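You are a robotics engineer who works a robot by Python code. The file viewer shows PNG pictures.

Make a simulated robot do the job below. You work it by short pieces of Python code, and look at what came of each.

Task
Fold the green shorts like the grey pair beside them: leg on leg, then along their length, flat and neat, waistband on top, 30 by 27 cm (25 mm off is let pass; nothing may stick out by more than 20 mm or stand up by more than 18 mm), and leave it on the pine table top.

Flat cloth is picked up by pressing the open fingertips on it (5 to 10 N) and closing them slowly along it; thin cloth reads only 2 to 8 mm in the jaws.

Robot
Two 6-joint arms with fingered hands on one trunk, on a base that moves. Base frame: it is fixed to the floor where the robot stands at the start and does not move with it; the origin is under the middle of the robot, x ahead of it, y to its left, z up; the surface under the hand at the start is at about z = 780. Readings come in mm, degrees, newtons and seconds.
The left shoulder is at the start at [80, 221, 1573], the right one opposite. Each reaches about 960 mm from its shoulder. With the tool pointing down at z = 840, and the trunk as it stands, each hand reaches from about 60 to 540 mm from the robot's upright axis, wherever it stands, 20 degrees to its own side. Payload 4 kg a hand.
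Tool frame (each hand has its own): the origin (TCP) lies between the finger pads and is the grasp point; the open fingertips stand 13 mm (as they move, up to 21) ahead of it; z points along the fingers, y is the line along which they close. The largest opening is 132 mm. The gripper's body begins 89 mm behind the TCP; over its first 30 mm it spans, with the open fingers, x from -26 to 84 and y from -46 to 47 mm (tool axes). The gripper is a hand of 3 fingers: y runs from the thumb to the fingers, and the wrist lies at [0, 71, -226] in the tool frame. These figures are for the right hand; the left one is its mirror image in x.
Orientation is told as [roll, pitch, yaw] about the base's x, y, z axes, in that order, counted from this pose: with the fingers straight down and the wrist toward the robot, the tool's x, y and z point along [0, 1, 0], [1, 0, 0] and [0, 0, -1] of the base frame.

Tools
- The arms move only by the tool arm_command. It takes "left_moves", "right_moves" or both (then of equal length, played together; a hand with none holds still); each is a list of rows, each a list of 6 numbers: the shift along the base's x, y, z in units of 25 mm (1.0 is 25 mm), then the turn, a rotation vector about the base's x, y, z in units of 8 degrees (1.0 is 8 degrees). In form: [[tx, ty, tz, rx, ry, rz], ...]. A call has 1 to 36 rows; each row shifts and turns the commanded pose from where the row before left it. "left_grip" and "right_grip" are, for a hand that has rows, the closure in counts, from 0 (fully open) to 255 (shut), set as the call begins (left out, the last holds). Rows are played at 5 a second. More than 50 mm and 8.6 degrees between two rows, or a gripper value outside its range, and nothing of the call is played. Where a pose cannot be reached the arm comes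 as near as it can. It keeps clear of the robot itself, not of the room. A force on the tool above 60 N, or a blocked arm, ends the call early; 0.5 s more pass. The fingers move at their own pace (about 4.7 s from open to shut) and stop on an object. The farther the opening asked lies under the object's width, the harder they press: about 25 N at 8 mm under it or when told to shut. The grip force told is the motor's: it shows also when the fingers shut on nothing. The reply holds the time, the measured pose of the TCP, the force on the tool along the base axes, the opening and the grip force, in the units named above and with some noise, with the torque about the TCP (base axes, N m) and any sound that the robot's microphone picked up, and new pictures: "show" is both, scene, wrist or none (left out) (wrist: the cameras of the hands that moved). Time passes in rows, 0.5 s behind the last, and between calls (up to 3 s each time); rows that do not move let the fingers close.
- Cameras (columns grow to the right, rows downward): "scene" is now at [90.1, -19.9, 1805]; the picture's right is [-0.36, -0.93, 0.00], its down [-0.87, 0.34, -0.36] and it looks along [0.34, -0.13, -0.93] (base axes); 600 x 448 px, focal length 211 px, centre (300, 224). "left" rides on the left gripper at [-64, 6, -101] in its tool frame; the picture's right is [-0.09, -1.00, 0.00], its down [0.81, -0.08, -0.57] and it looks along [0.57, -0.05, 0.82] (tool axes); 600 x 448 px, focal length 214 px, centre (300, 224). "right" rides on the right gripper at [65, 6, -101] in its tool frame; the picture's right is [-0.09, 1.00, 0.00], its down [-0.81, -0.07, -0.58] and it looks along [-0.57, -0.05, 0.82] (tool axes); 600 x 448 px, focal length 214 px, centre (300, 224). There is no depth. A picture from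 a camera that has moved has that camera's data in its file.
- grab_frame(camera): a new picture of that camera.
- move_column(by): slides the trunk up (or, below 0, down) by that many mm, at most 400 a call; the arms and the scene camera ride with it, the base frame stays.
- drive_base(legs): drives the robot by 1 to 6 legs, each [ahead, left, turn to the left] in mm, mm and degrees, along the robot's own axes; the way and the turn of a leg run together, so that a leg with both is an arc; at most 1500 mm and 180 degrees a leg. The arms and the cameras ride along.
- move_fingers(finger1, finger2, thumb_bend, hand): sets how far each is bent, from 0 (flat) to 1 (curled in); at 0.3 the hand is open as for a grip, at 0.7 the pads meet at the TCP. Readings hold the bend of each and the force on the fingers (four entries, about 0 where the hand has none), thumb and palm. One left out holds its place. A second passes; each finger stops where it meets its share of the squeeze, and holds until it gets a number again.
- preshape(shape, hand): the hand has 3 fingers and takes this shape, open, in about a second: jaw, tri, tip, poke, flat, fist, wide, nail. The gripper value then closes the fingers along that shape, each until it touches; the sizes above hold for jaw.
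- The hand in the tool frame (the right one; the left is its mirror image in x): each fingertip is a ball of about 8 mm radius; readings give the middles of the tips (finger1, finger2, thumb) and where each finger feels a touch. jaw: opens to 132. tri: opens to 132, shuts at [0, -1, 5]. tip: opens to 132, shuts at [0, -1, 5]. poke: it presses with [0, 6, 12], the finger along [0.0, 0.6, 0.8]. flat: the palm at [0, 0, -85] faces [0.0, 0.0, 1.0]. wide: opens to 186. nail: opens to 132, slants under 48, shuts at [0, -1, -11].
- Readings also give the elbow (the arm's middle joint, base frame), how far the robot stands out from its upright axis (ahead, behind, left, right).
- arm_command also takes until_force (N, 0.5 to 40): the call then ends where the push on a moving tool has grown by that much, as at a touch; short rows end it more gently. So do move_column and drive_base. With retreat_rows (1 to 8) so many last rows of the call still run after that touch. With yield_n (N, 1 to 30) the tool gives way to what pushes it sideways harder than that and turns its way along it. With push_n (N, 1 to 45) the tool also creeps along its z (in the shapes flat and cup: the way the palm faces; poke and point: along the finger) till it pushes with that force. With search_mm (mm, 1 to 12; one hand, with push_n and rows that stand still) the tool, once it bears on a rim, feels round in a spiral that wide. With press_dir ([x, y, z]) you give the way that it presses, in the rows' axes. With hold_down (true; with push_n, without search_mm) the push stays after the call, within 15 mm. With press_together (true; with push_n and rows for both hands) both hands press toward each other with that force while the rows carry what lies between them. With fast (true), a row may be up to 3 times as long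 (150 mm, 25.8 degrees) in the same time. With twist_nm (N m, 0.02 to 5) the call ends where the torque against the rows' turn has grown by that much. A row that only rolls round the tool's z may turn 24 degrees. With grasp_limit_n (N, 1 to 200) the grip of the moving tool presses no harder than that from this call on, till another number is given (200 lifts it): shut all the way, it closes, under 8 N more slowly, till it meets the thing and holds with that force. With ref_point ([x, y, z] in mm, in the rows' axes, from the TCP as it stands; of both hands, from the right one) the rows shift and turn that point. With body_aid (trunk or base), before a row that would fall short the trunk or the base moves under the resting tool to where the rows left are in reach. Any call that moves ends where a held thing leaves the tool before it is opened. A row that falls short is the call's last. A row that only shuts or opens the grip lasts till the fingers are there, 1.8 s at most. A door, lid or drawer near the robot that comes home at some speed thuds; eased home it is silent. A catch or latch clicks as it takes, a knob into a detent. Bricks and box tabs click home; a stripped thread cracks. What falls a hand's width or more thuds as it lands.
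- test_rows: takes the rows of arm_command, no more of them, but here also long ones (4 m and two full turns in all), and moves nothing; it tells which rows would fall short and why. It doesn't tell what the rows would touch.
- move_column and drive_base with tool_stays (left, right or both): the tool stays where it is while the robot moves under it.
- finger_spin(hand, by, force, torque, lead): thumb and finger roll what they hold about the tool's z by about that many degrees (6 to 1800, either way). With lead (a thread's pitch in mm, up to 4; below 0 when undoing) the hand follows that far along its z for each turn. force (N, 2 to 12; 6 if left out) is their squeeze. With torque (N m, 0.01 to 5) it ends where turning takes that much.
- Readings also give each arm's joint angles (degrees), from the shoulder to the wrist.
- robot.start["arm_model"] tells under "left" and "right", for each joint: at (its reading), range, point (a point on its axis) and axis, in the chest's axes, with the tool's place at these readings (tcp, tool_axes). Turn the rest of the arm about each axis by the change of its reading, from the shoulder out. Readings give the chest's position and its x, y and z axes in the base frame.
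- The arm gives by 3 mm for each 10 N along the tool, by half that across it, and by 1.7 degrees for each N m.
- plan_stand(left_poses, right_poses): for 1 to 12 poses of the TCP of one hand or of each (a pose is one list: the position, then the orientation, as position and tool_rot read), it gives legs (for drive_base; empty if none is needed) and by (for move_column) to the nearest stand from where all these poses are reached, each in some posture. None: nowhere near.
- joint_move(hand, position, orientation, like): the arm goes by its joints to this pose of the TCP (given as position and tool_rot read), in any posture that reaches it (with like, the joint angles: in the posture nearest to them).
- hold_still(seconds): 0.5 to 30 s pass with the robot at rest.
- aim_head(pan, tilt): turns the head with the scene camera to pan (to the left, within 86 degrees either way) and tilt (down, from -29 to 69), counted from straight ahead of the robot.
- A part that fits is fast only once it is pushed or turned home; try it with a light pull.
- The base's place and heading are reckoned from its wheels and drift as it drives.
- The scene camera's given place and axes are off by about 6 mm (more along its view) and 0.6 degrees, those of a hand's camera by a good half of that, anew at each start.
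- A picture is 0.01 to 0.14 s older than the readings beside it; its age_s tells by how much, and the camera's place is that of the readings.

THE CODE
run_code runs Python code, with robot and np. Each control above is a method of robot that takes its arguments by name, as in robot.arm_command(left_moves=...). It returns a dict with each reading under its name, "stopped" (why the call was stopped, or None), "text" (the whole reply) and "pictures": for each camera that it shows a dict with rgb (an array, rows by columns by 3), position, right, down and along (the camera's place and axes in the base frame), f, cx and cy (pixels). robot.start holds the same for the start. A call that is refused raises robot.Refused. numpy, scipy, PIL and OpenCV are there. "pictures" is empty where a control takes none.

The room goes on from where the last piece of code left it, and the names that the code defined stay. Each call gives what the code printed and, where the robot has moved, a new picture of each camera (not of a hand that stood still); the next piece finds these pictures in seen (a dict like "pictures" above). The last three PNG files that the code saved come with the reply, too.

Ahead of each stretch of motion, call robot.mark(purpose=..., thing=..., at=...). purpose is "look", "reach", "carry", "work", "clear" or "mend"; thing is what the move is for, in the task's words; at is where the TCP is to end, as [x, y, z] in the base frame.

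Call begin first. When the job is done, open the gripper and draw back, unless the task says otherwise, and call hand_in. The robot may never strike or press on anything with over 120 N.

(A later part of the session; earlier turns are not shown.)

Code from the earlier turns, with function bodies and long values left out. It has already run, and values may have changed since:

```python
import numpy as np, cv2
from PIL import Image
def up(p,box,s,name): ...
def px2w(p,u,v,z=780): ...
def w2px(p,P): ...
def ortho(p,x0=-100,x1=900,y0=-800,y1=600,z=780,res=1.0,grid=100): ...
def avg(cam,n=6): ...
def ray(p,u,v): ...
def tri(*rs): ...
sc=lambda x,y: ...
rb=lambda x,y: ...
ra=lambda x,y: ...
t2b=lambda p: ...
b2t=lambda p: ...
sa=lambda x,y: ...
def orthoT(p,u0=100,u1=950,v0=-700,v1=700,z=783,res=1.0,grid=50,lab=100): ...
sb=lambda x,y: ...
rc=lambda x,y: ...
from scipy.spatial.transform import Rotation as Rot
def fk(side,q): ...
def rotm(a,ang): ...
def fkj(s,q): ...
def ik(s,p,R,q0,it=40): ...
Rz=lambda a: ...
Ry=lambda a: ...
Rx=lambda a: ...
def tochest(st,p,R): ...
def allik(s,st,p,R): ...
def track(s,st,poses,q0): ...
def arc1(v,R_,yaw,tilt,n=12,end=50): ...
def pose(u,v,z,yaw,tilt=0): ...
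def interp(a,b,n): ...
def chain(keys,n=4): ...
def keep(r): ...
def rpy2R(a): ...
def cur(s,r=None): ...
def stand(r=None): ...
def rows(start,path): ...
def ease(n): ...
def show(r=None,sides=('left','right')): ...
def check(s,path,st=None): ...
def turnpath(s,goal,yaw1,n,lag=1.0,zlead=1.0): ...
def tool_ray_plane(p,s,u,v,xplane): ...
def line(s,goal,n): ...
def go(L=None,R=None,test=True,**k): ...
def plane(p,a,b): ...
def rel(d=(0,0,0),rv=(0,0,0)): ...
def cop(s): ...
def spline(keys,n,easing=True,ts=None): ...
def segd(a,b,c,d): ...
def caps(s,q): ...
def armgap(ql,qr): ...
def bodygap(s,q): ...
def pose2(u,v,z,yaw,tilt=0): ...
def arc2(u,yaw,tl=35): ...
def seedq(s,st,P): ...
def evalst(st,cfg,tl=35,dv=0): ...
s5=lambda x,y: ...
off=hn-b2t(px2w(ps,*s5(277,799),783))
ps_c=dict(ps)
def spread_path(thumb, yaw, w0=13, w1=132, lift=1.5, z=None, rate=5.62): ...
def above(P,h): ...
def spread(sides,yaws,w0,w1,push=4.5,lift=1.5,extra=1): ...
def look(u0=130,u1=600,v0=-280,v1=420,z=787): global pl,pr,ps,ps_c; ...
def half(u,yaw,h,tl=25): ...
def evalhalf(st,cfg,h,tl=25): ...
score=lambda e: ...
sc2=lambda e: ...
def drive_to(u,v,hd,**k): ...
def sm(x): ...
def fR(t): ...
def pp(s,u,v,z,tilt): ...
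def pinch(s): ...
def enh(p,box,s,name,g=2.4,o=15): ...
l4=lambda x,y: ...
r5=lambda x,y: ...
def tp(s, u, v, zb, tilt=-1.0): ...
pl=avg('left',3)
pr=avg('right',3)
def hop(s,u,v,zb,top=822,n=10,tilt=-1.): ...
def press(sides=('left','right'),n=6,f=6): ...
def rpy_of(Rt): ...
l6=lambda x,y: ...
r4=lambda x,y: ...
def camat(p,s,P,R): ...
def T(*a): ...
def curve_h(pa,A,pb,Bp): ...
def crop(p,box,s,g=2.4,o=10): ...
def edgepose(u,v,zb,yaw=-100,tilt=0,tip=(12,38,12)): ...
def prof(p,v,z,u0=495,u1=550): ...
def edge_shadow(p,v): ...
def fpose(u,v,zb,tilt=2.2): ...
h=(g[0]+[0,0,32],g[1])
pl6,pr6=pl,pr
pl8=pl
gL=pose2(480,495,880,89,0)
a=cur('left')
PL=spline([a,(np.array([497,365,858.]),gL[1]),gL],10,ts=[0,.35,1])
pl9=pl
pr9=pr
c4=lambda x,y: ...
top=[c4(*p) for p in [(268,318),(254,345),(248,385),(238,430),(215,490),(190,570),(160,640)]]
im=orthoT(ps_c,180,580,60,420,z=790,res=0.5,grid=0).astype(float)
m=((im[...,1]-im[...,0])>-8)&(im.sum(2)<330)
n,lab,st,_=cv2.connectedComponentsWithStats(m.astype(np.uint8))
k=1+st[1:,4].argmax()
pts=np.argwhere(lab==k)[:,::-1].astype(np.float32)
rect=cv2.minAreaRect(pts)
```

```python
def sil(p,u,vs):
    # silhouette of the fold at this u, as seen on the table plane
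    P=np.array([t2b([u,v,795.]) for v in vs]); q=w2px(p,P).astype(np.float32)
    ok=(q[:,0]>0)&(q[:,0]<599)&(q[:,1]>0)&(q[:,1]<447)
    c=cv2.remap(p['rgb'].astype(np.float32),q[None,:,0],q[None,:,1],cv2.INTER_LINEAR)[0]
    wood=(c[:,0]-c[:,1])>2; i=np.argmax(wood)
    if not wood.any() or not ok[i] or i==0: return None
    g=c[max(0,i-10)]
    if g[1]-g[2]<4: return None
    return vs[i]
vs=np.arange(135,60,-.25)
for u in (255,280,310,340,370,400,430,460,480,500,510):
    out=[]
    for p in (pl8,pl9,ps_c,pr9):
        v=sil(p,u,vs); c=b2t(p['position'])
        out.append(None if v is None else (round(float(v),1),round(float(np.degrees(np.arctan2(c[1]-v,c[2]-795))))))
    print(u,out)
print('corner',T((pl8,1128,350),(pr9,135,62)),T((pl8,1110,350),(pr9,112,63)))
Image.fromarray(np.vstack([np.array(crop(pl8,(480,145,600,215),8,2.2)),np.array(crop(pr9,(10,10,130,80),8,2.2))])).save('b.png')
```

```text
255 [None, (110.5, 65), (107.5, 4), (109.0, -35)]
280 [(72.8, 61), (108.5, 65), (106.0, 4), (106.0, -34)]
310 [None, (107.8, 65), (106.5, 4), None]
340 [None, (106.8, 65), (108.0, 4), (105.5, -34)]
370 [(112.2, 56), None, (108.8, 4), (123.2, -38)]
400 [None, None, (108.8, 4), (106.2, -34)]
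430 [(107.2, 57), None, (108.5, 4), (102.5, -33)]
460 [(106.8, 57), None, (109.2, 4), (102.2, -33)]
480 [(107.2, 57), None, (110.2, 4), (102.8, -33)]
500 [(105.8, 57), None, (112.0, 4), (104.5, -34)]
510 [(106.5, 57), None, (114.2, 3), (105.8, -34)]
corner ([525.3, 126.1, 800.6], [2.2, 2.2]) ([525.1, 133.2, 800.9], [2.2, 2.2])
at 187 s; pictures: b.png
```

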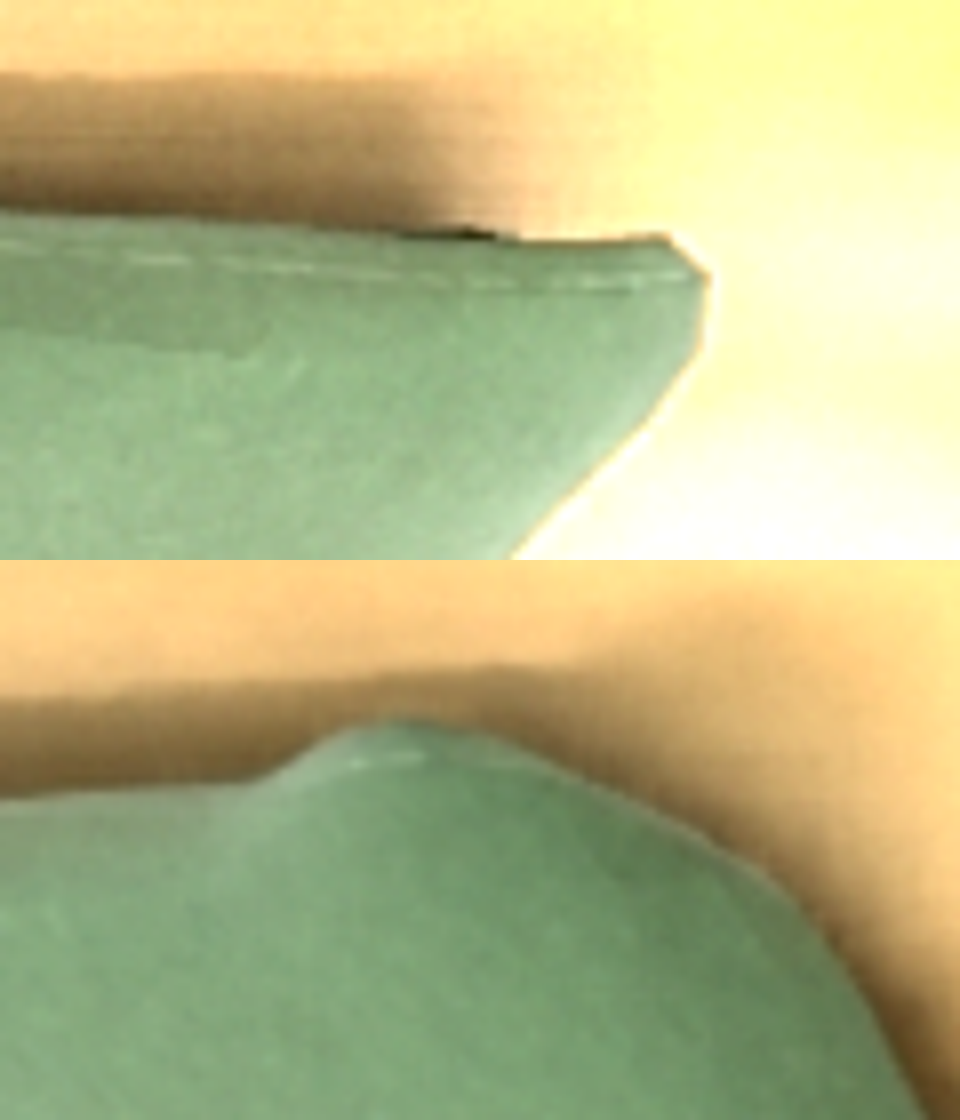

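```python
def rpose(u,v,zb,yaw=-85,tilt=-1.7):
    R=pose2(0,0,0,yaw,tilt)[1]; return (np.array([u,v,zb+8.])-R@np.array([12.6,74,4.5]),R)
g=rpose(519,127,792,yaw=-80); print(g[0],g[0]+g[1]@[-12.1,74.1,4.6],g[0]+g[1]@[0,-75.4,3.7])
robot.mark(purpose='work',thing='green shorts: press the fold flat',at=t2b(g[0]).tolist())
b=cur('right')
PR=spline([b,(g[0]+[-8,-35,48],g[1]),(g[0]+[0,-1,24],g[1]),g],14,ts=[0,.52,.76,1])
for p in PR: print(p[0].round(0),end=' ')
check('right',PR)
r=go(None,PR)
r=press(('right',),n=8,f=11)
pr10=avg('right',3)
Image.fromarray(pr10['rgb']).resize((1200,896),Image.BICUBIC).save('b.png')
```

```text
[493.7 197.5 806.6] [494.7 122.6 799.8] [480.6 271.9 805.1]
[445.   1. 879.] [452.  27. 878.] [459.  55. 875.] [466.  84. 872.] [473. 113. 867.] [480. 138. 862.] [485. 159. 856.] [489. 176. 849.] [492. 190. 840.] [494. 197. 831.] [494. 197. 823.] [494. 197. 817.] [494. 197. 811.] [494. 198. 807.] right err 0.0 at [] min [ -10.8   -3.7   74.7   40.2 -105.2   85. ] max [ 16.2   8.8 101.8  41.9 -79.1  95.7] step 4.4
t 189.9 stopped None stand [  -7.7  190.5    8.1 1469.8]
right uvz [493.3 197.9 807.7] yaw -80.1 zaxis [ -0.2   1.7 -57.3] F [-0.8 -0.2  1.7] T [-0.12, -0.11, -0.05] w 131.1 g 0.1
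    q [-10.8, 8.2, 0.0, 76.0, 41.9, -79.6, 92.8] bend [0.3, 0.29, 0.3] ff [0.0, 0.1, 0.0, 0.0, 0.0, 0.0] tips [[12.6, 74.0, 4.4], [-12.2, 75.3, 5.3], [0.1, -75.4, 3.7]]
t 192.3 stopped None stand [  -8.8  190.5    8.1 1469.8]
right uvz [494.5 198.8 801.5] yaw -80.3 zaxis [ -0.    0.8 -57.3] F [-2.3 -0.6  9.4] T [-0.66, 0.07, -0.12] w 131.3 g 0.2
    q [-11.3, 8.8, 0.0, 74.3, 41.1, -78.4, 92.7] bend [0.3, 0.29, 0.28] ff [0.0, 0.0, 0.1, 0.1, 0.0, 0.0] tips [[12.6, 74.0, 4.4], [-12.2, 75.3, 5.3], [0.3, -77.2, 4.0]]
at 192 s; pictures: scene, right, b.png
```

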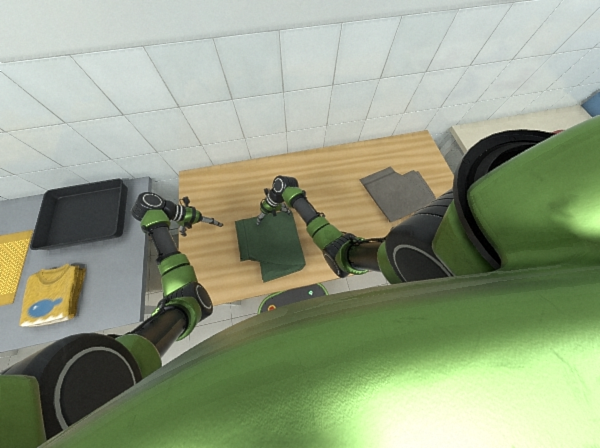

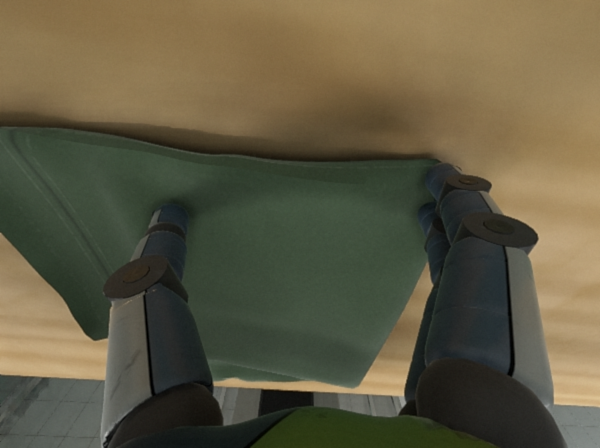

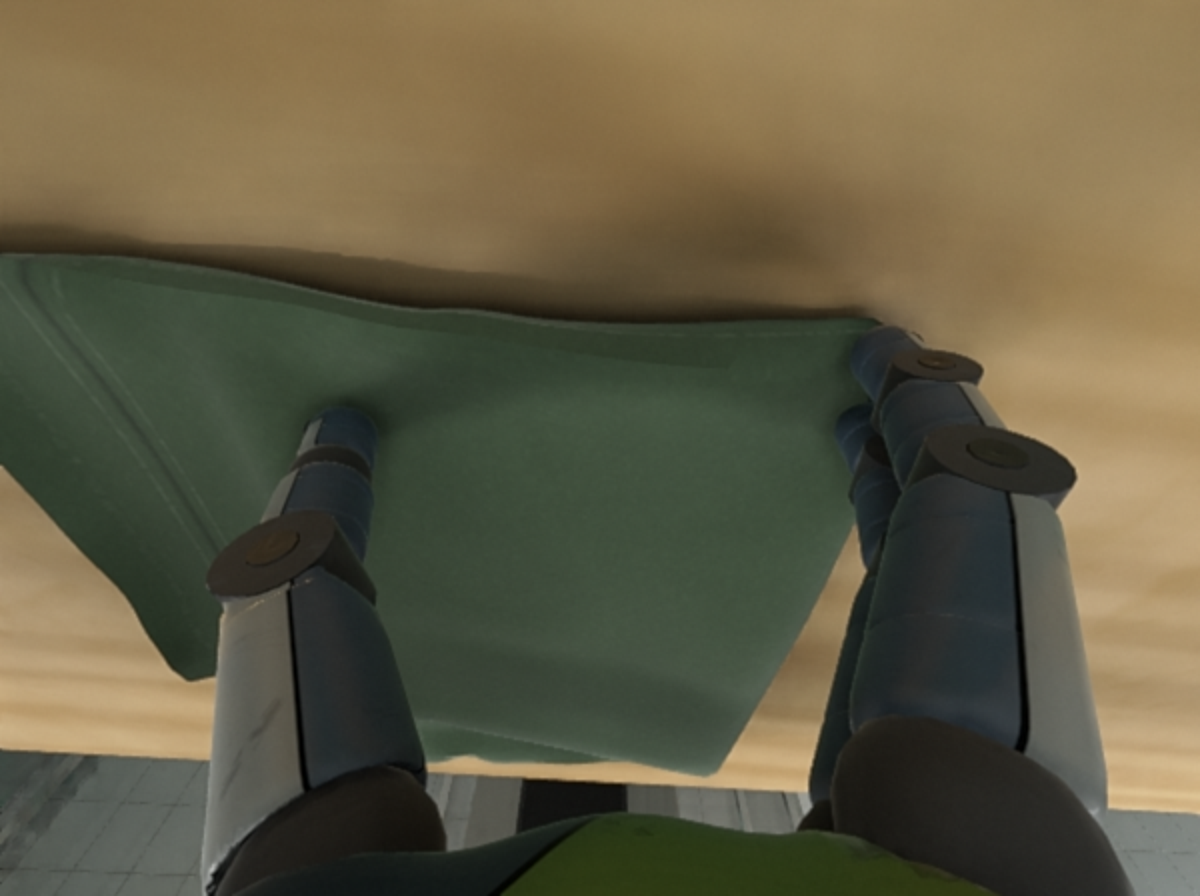

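```python
show()
for s in ('left','right'): print(s,cur(s)[0].round(1))
look(130,600,-100,500,793)
```

```text
t 192.3 stopped None stand [  -8.8  190.5    8.1 1469.8]
left uvz [479.9 495.4 880. ] yaw 88.7 zaxis [  0.1  -0.3 -57.3] F [-0.2 -0.5  0.1] T [0.06, -0.06, 0.0] w 132.0 g 0.0
    q [10.3, 13.2, 0.0, 81.9, 39.5, -106.5, 78.0] bend [0.3, 0.3, 0.28] ff [0.0, 0.0, 0.1, 0.1, 0.0, 0.0] tips [[-11.6, 74.7, 5.4], [10.9, 73.5, 6.3], [0.1, -75.3, 4.0]]
right uvz [494.5 198.8 801.5] yaw -80.3 zaxis [ -0.    0.8 -57.3] F [-2.3 -0.6  9.4] T [-0.66, 0.07, -0.12] w 131.3 g 0.2
    q [-11.3, 8.8, 0.0, 74.3, 41.1, -78.4, 92.7] bend [0.3, 0.29, 0.28] ff [0.0, 0.0, 0.1, 0.1, 0.0, 0.0] tips [[12.6, 74.0, 4.4], [-12.2, 75.3, 5.3], [0.3, -77.2, 4.0]]
left [479.9 495.4 880. ]
right [494.5 198.8 801.5]
at 192 s; pictures: a.png
```

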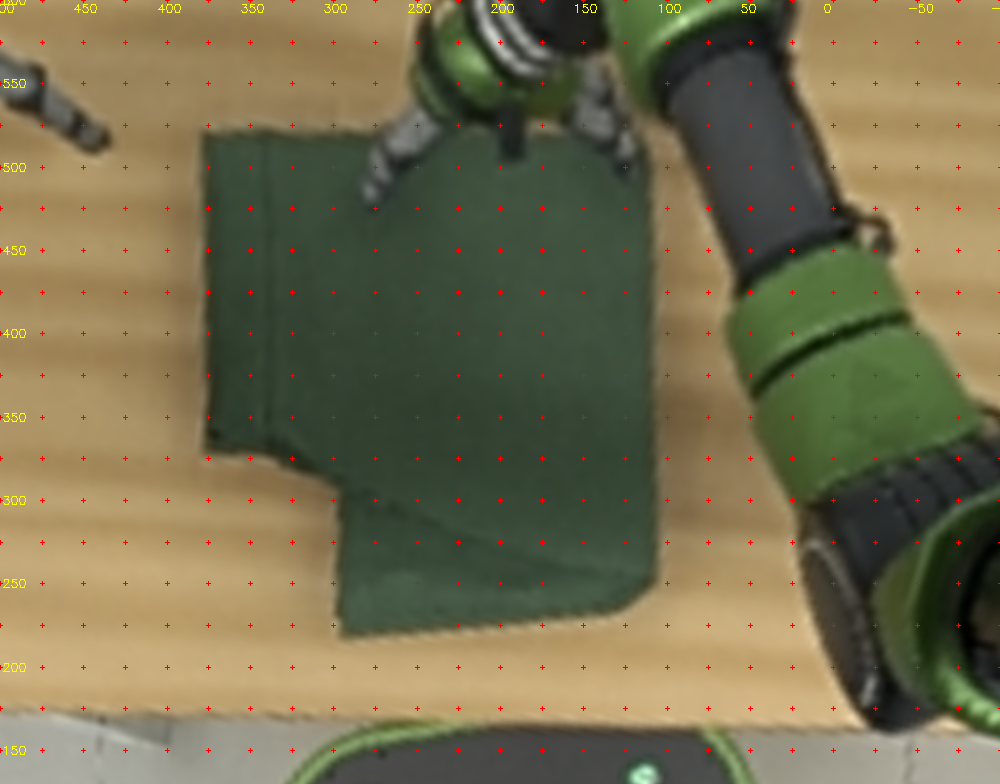

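```python
def rhop(g,top=26,n=9):
    a=cur('right'); zt=g[0][2]+top
    m=lambda f,z,R:(np.array([*(a[0][:2]+(g[0][:2]-a[0][:2])*f),z]),R)
    return spline([a,m(.03,zt-9,a[1]),m(.5,zt,g[1]),m(.97,zt-9,g[1]),g],n,ts=[0,.26,.5,.74,1])
for u,v in ((471,118),(423,117)):
    g=rpose(u,v,791,yaw=-89,tilt=-2.2)
    robot.mark(purpose='work',thing='green shorts: press the fold flat',at=t2b(g[0]).tolist())
    r=go(None,rhop(g))
    if r['stopped']: break
    r=press(('right',),n=7,f=11)
    if r['stopped']: break
pr11=avg('right',3)
Image.fromarray(pr11['rgb']).resize((1200,896),Image.BICUBIC).save('b.png')
```

```text
t 194.7 stopped None stand [  -8.6  191.     8.2 1469.9]
right uvz [456.3 192.3 805.3] yaw -88.8 zaxis [  0.1   2.5 -57.2] F [-1.   2.1  7.4] T [-0.5, 0.1, -0.05] w 131.1 g 0.1
    q [-11.7, 0.5, 0.0, 84.6, 41.8, -73.6, 100.3] bend [0.29, 0.3, 0.3] ff [0.1, 0.1, 0.0, 0.0, 0.0, 0.1] tips [[13.0, 74.9, 4.8], [-11.5, 73.8, 5.1], [0.3, -75.2, 3.4]]
t 196.6 stopped None stand [  -9.   191.1    8.2 1469.8]
right uvz [456.4 192.1 804.3] yaw -88.8 zaxis [  0.3   2.1 -57.3] F [-1.4  3.2 10.8] T [-0.74, 0.15, -0.07] w 131.3 g 0.1
    q [-11.9, 0.5, 0.0, 84.5, 41.4, -73.4, 100.6] bend [0.3, 0.3, 0.3] ff [0.0, 0.0, 0.1, 0.0, 0.0, 0.1] tips [[11.5, 74.0, 5.5], [-11.5, 73.8, 5.1], [0.3, -75.2, 3.4]]
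t 199.1 stopped None stand [  -8.5  190.8    8.2 1469.9]
right uvz [410.8 190.  805. ] yaw -88.7 zaxis [  0.2   2.4 -57.2] F [1.1 1.5 8.7] T [-0.64, 0.09, 0.13] w 131.1 g 0.1
    q [-14.1, -6.2, 0.0, 91.6, 41.3, -72.4, 102.4] bend [0.3, 0.28, 0.3] ff [0.0, 0.0, 0.0, 0.0, 0.1, 0.1] tips [[11.5, 74.0, 5.5], [-11.7, 75.7, 3.5], [0.3, -75.2, 3.4]]
t 200.8 stopped None stand [  -8.7  190.6    8.1 1469.8]
right uvz [410.8 189.6 803.5] yaw -88.6 zaxis [  0.3   2.1 -57.3] F [ 1.6 -0.1 10.3] T [-0.66, 0.18, 0.14] w 130.9 g 0.0
    q [-14.2, -6.2, 0.0, 91.4, 41.0, -72.1, 102.3] bend [0.3, 0.29, 0.3] ff [0.0, 0.1, 0.1, 0.0, 0.1, 0.1] tips [[11.5, 74.0, 5.5], [-12.6, 75.1, 5.0], [0.3, -75.2, 3.4]]
at 201 s; pictures: scene, right, b.png
```

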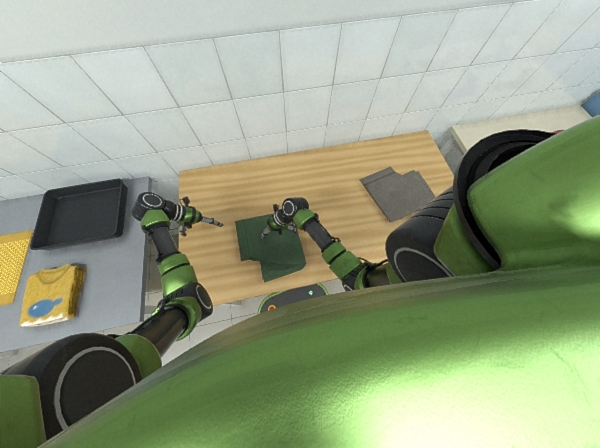

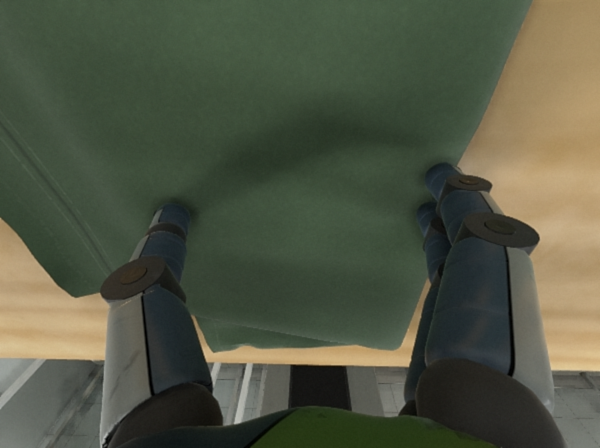

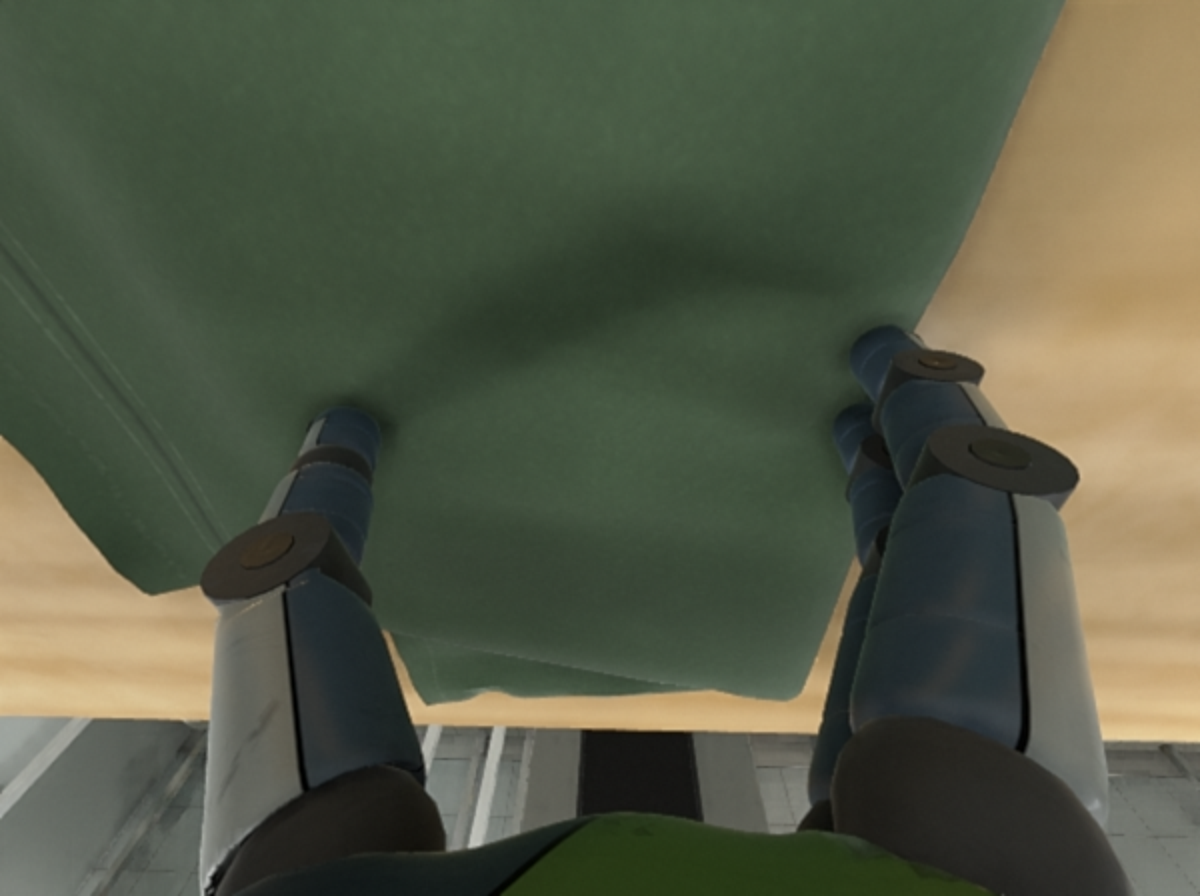

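```python
gR=pose2(470,-20,890,-85,0)
robot.mark(purpose='clear',thing='green shorts',at=t2b(gR[0]).tolist())
b=cur('right')
mid=pose2(455,165,860,-88,-1)
PR=spline([b,(b[0]+[1,0,28],b[1]),mid],7,ts=[0,.5,1])
r=go(None,PR)
pr12=avg('right',4)
r=go(None,line('right',gR,9))
look(130,600,-100,500,793); pr13=pr; pl13=pl
Image.fromarray(pr12['rgb']).resize((1200,896),Image.BICUBIC).save('b.png')
Image.fromarray(pr13['rgb']).resize((1200,896),Image.BICUBIC).save('c.png')
```

```text
t 202.7 stopped None stand [  -7.6  190.3    8.1 1469.8]
right uvz [453.2 165.7 856.3] yaw -88.8 zaxis [ -0.7   2.5 -57.2] F [-0.3  0.   0. ] T [-0.04, -0.05, 0.0] w 130.7 g 0.0
    q [-7.9, -1.8, 0.0, 95.8, 41.3, -83.4, 104.0] bend [0.3, 0.3, 0.3] ff [0.0, 0.0, 0.1, 0.0, 0.1, 0.1] tips [[11.5, 74.0, 5.5], [-12.6, 71.9, 4.8], [0.3, -75.2, 3.4]]
t 205.1 stopped None stand [  -7.7  189.7    8.1 1469.8]
right uvz [470.1 -20.4 889.9] yaw -84.8 zaxis [  0.3  -0.2 -57.3] F [-0.3  0.1 -0.1] T [-0.05, -0.04, 0.0] w 130.7 g 0.1
    q [19.2, -0.2, 0.0, 100.2, 40.3, -107.7, 83.7] bend [0.3, 0.3, 0.3] ff [0.0, 0.0, 0.0, 0.1, 0.0, 0.0] tips [[11.5, 74.0, 5.5], [-12.6, 71.9, 4.8], [0.3, -75.2, 3.4]]
at 205 s; pictures: scene, right, a.png, b.png, c.png
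```

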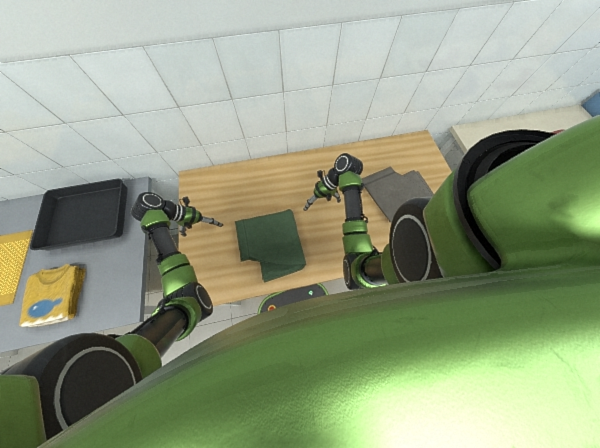

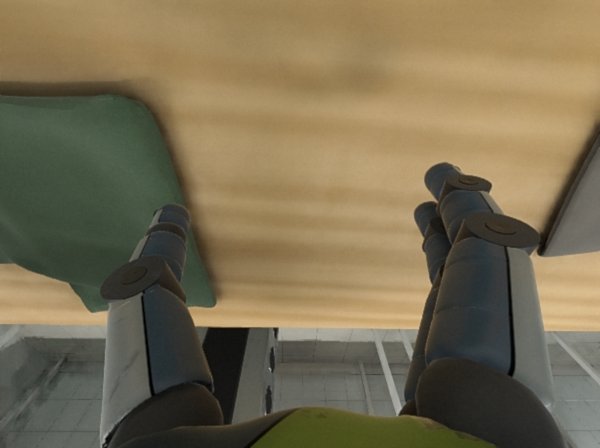

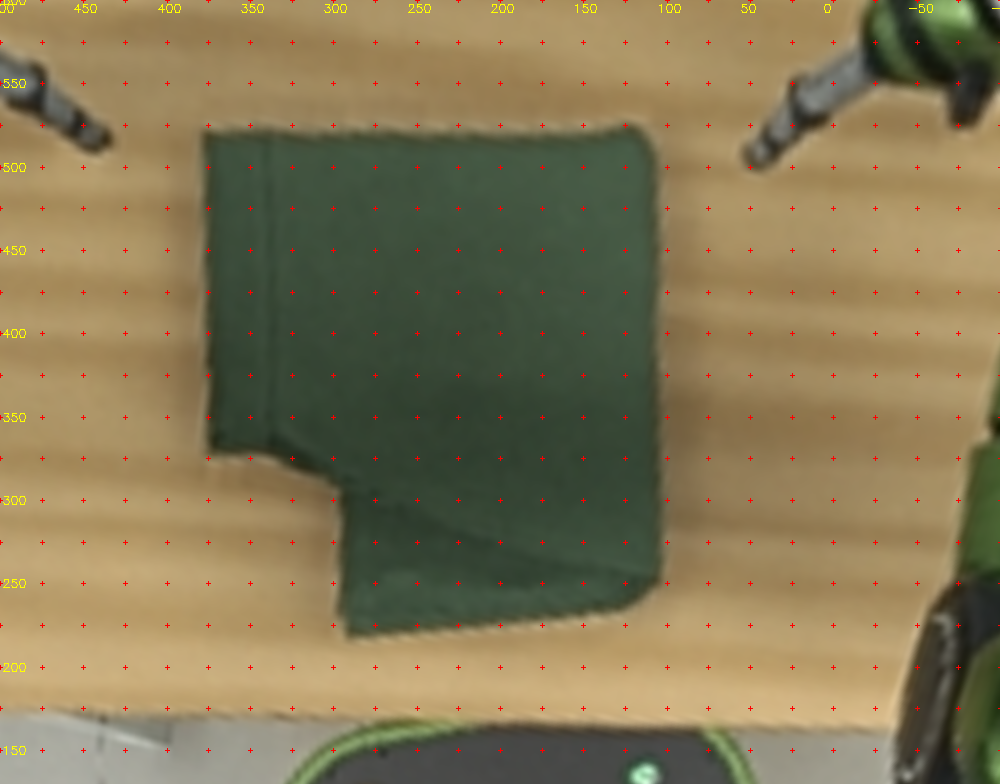

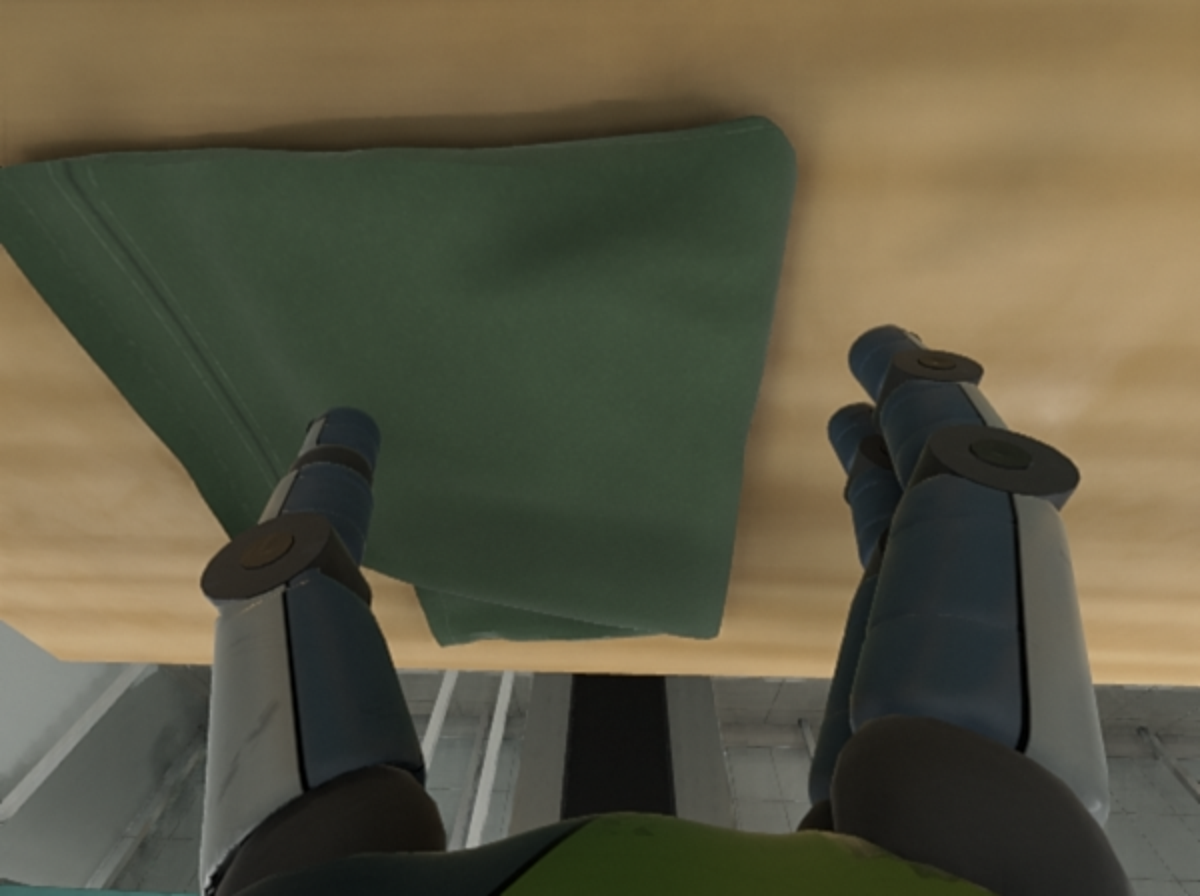

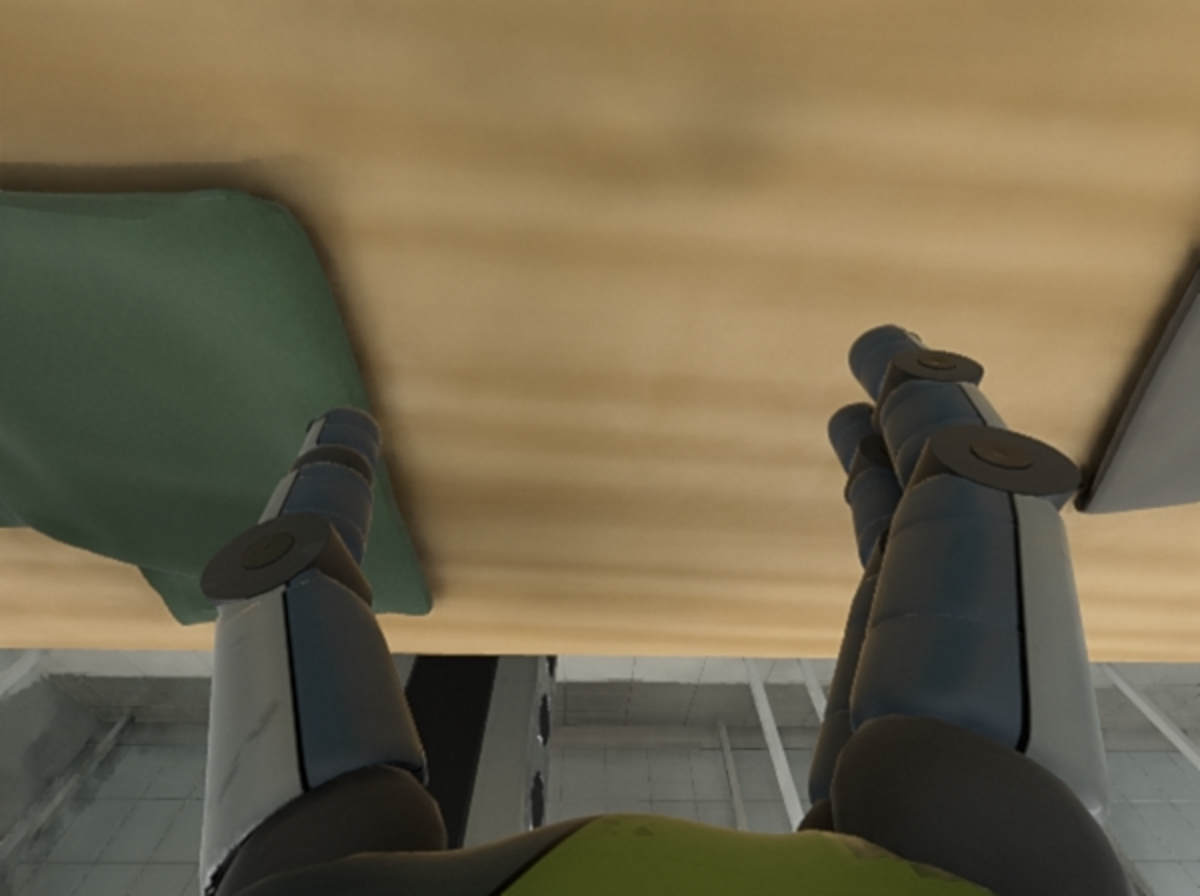

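```python
print('corner',T((pr12,755,116),(pr13,218,189)))
print('near fold corner',T((pr12,714,637),(pr13,428,612)))
print('hem corner',T((pr12,443,645),(pr13,183,624)))
for p,n in ((pr13,'r13'),(pr12,'r12')):
    c=b2t(p['position']); o=[]
    for v in (130,145,160,180,200,220):
        ue,us_=edge_shadow(p,v); s=(c[0]-ue)/(c[2]-781.5); o.append((v,round(float((us_-ue)/(s+.45)),1)))
    print(n,o)
vs=np.arange(135,60,-.25)
for u in (255,280,310,340,370,400,430,460,480,500):
    out=[]
    for p in (pl13,pr12,ps_c,pr13):
        v=sil(p,u,vs); c=b2t(p['position'])
        out.append(None if v is None else (round(float(v),1),round(float(np.degrees(np.arctan2(c[1]-v,c[2]-795))))))
    print(u,out)
im=orthoT(ps_c,180,580,60,420,z=790,res=0.5,grid=0).astype(float)
m=((im[...,1]-im[...,0])>-8)&(im.sum(2)<330)
n,lab,st,_=cv2.connectedComponentsWithStats(m.astype(np.uint8)); k=1+st[1:,4].argmax()
pts=np.argwhere(lab==k)[:,::-1].astype(np.float32); rect=cv2.minAreaRect(pts); print('size',np.array(rect[1])*.5)
Image.fromarray(np.vstack([np.array(crop(p,(360,100,600,335),3,2.0)) for p in (pl9,pl13)])).save('b.png')
```

```text
corner ([522.2, 120.4, 806.3], [0.7, 0.7])
near fold corner ([252.6, 107.8, 799.2], [0.4, 0.4])
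hem corner ([244.8, 291.3, 802.1], [0.7, 0.7])
r13 [(130, 18.9), (145, 17.6), (160, 19.8), (180, 18.4), (200, 19.8), (220, 19.9)]
r12 [(130, 15.3), (145, 7.9), (160, 20.8), (180, 18.5), (200, 19.6), (220, 19.4)]
255 [None, (104.5, 18), (105.5, 4), (107.0, -33)]
280 [(106.8, 65), (104.0, 18), (103.2, 4), (103.5, -32)]
310 [(105.5, 65), (103.5, 18), (103.5, 4), (103.5, -32)]
340 [(103.0, 65), (103.5, 18), (105.2, 4), None]
370 [None, (104.2, 18), (106.5, 4), None]
400 [None, (105.5, 18), (106.8, 4), (128.5, -37)]
430 [None, (103.5, 18), (105.2, 4), (99.2, -31)]
460 [None, (102.8, 18), (105.8, 4), (98.8, -31)]
480 [None, (103.0, 18), (106.8, 4), (98.5, -31)]
500 [None, (102.5, 18), (107.2, 4), (99.8, -32)]
size [306.2 275.9]
at 205 s; pictures: b.png
```

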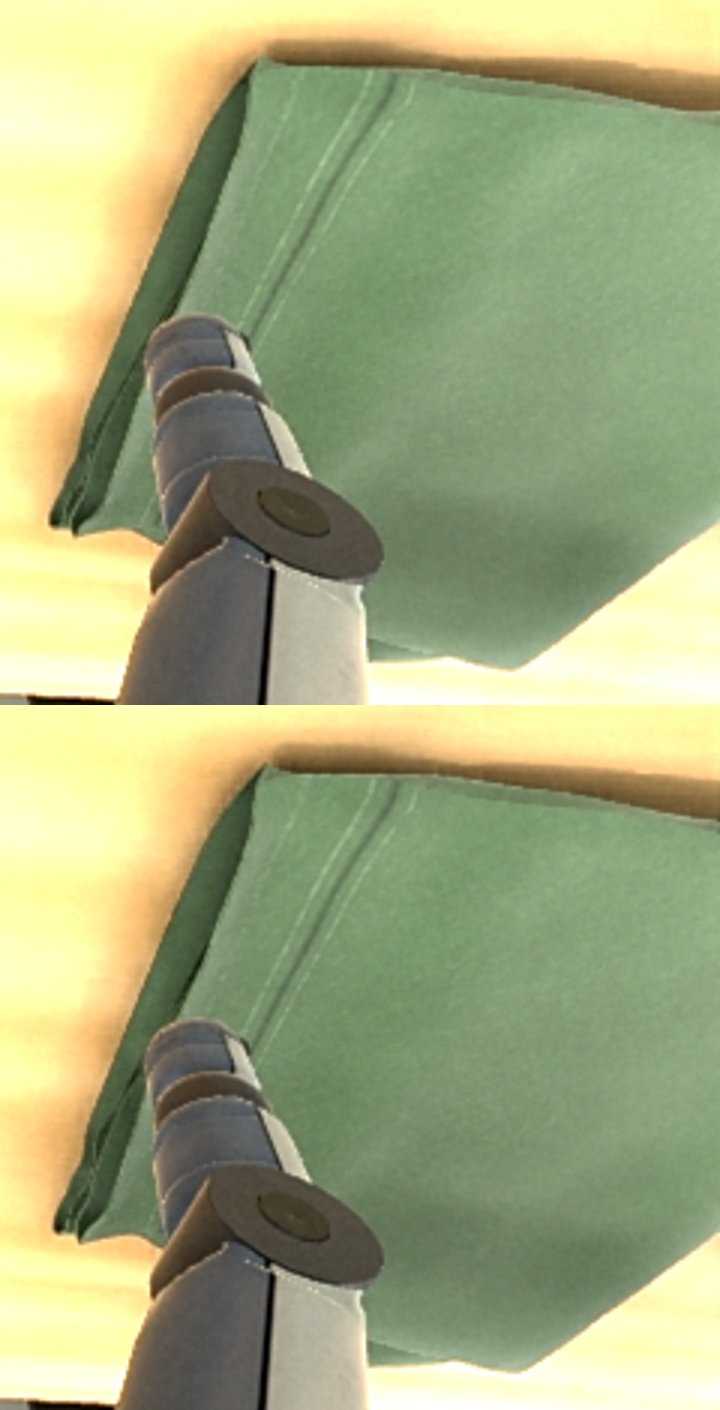

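```python
psn=avg('scene',8); psn=dict(psn); psn['position']=np.array(psn['position'])+t2b(off)
def edge_u(p,v,z,hw):
    us=np.arange(500,545,.25); P=np.array([[t2b([u,vv,z]) for u in us] for vv in np.arange(v-hw,v+hw+1,1.)])
    q=w2px(p,P).astype(np.float32)
    if q[...,0].min()<1 or q[...,0].max()>598: return np.nan
    c=cv2.remap(p['rgb'].astype(np.float32),q[...,0],q[...,1],cv2.INTER_LINEAR).mean(0)
    if p is psn: g=c.sum(1); t=(g[:30].mean()+g[-40:].mean())/2
    else: g=c[:,0]-c[:,1]; t=-4
    return us[np.argmax(g>t)]
res=[]
for v in (130,145,160,180,200,220,240,260,280,300,320,340):
    d=[edge_u(psn,v,z,9)-edge_u(pr12,v,z,9) for z in (785,805)]
    res.append((v,785+20*d[0]/(d[0]-d[1])))
ref=np.mean([z for v,z in res if v>=320])
print([(v,round(float(z-ref+788.3-781.5),1)) for v,z in res],'raw ref',round(float(ref),1))
Image.fromarray(np.vstack([np.array(crop(pr12,(300,30,420,110),8,2.6)),np.array(crop(pr13,(50,70,170,150),8,2.6))])).save('b.png')
```

```text
[(130, nan), (145, nan), (160, nan), (180, nan), (200, nan), (220, nan), (240, nan), (260, nan), (280, nan), (300, nan), (320, nan), (340, nan)] raw ref nan
at 205 s; pictures: b.png
```

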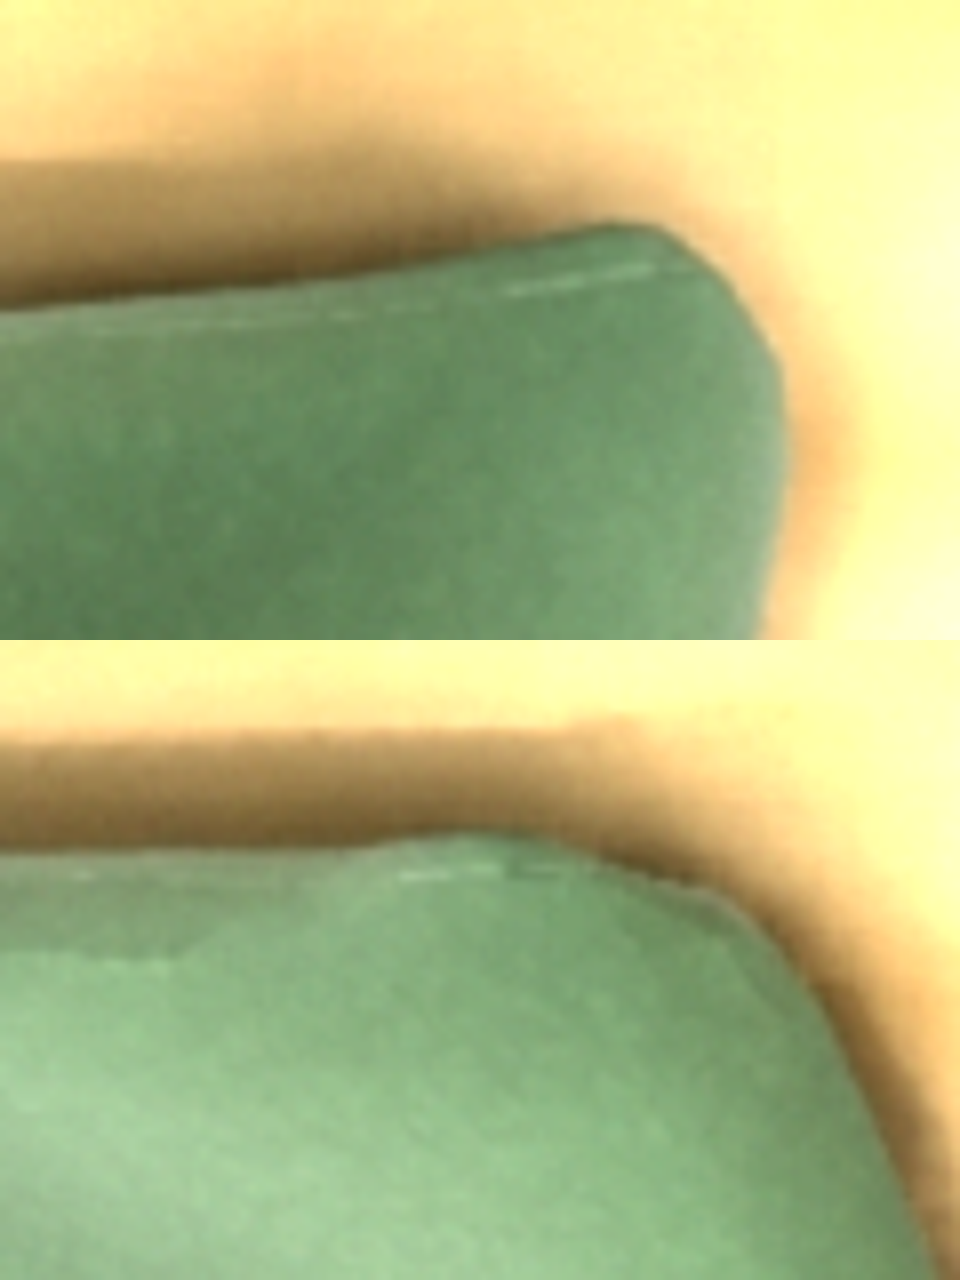

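```python
a8=lambda x,y:(2*(300+x/8),2*(30+y/8)); b8=lambda x,y:(2*(50+x/8),2*(70+(y-640)/8))
print('stitch start',T((pr12,*a8(508,293)),(pr13,*b8(400,878))))
print('stitch end',T((pr12,*a8(655,265)),(pr13,*b8(502,867))))
res=[]
for v in (130,145,160,180,200,220,240,260,280,300,320):
    d=[edge_u(psn,v,z,9)-edge_u(pr12,v,z,6) for z in (785,800)]
    res.append((v,round(float(785+15*d[0]/(d[0]-d[1])),1)))
print(res)
```

```text
stitch start ([518.9, 127.7, 807.6], [0.8, 0.8])
stitch end ([519.8, 117.9, 807.5], [0.8, 0.8])
[(130, 801.0), (145, 795.9), (160, 794.1), (180, 794.1), (200, 793.0), (220, 792.2), (240, 789.4), (260, 790.0), (280, 787.0), (300, 782.3), (320, 779.6)]
at 205 s; pictures: none, as the robot has not moved
```

```python
def cpose(u,v,zb,yaw=0,th=2.2):
    R=Rot.from_rotvec([0,np.radians(th),0]).as_matrix()@pose2(0,0,0,yaw,0)[1]
    return (np.array([u,v,zb+8.])-R@np.array([-12.4,73.5,4.8]),R)
g=cpose(516.5,120,792); print(g[0],g[0]+g[1]@[11.8,74,5.2],g[0]+g[1]@[0.3,-75.2,3.4])
h=cpose(516.5,120,824)
PR=line('right',h,15)
print(max(np.degrees(np.linalg.norm(Rot.from_matrix(PR[i+1][1]@PR[i][1].T).as_rotvec())) for i in range(14)))
check('right',PR)
print(robot.test_rows(right_moves=rows(cur('right'),PR+[g]))['text'])
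```

```text
[443.2 132.4 807.6] [517.  144.2 799.6] [368.  132.7 807.1]
7.05915369211202
right err 74.0 at [ 4  5  6  7  8  9 10 11 12 13 14] min [ -11.3    0.5   78.3   16.7 -115.    25.3] max [  17.8   11.1   98.7   40.  -108.7   81.8] step 4.9
right hand would fall short: row 5, 6, 7, 8, 9, 10, 11, 12, 13, 14 (row 5: joint 5 at its end (1 is at the shoulder); short by 4.0 mm and 3.0 degrees; the last pose is in reach with the trunk moved by 50.0 mm; with body_aid the robot looks for a place from which the rows are in reach)
right fingertips at the last pose, as now bent (base frame): [[536.0, -16.0, 799.0], [528.0, -39.0, 800.0], [390.0, 17.0, 806.0]]
at 205 s; pictures: scene
```

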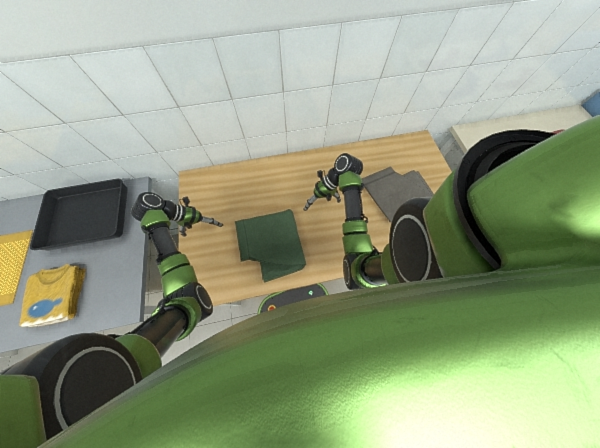

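```python
tipc=(12,15.3,5.2)
g=edgepose(517,122,792,yaw=-110,tilt=0,tip=tipc); print(g[0],g[0]+g[1]@[-12,15.3,5],g[0]+g[1]@[0,-16,4])
h=edgepose(517,122,826,yaw=-110,tilt=0,tip=tipc)
PR=line('right',h,17)
check('right',PR)
t=robot.test_rows(right_moves=rows(cur('right'),PR+[g]))['text']; print(t)
if 'every row is in reach' in t:
    robot.mark(purpose='reach',thing='green shorts: raised corner of the fold',at=t2b(h[0]).tolist())
    r=go(None,PR,right_grip=228)
    pr14=avg('right',4)
    Image.fromarray(pr14['rgb']).resize((1200,896),Image.BICUBIC).save('b.png')
```

```text
[511.  140.5 805.2] [494.4 130.2 800.2] [516.4 155.5 801.2]
right err 0.0 at [] min [  -5.3   -0.3   87.9   34.8 -106.2   84.9] max [ 18.    2.8  99.2  40.3 -70.  117.4] step 2.8
every row is in reach
right fingertips at the last pose, as now bent (base frame): [[494.0, -85.0, 800.0], [475.0, -69.0, 800.0], [575.0, 41.0, 801.0]]
t 209.0 stopped None stand [  -7.7  190.3    8.1 1469.8]
right uvz [510.9 140.3 838.9] yaw -110.0 zaxis [  0.    0.1 -57.3] F [ 0.1  0.3 -0.2] T [-0.05, 0.02, -0.01] w 12.5 g 0.2
    q [-5.1, 2.2, 0.0, 88.9, 35.0, -70.1, 117.2] bend [0.66, 0.66, 0.66] ff [0.1, 0.1, 0.1, 0.0, 0.0, 0.0] tips [[11.3, 14.5, 5.2], [-11.8, 14.2, 6.0], [-0.2, -15.5, 5.1]]
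at 209 s; pictures: scene, right, b.png
```

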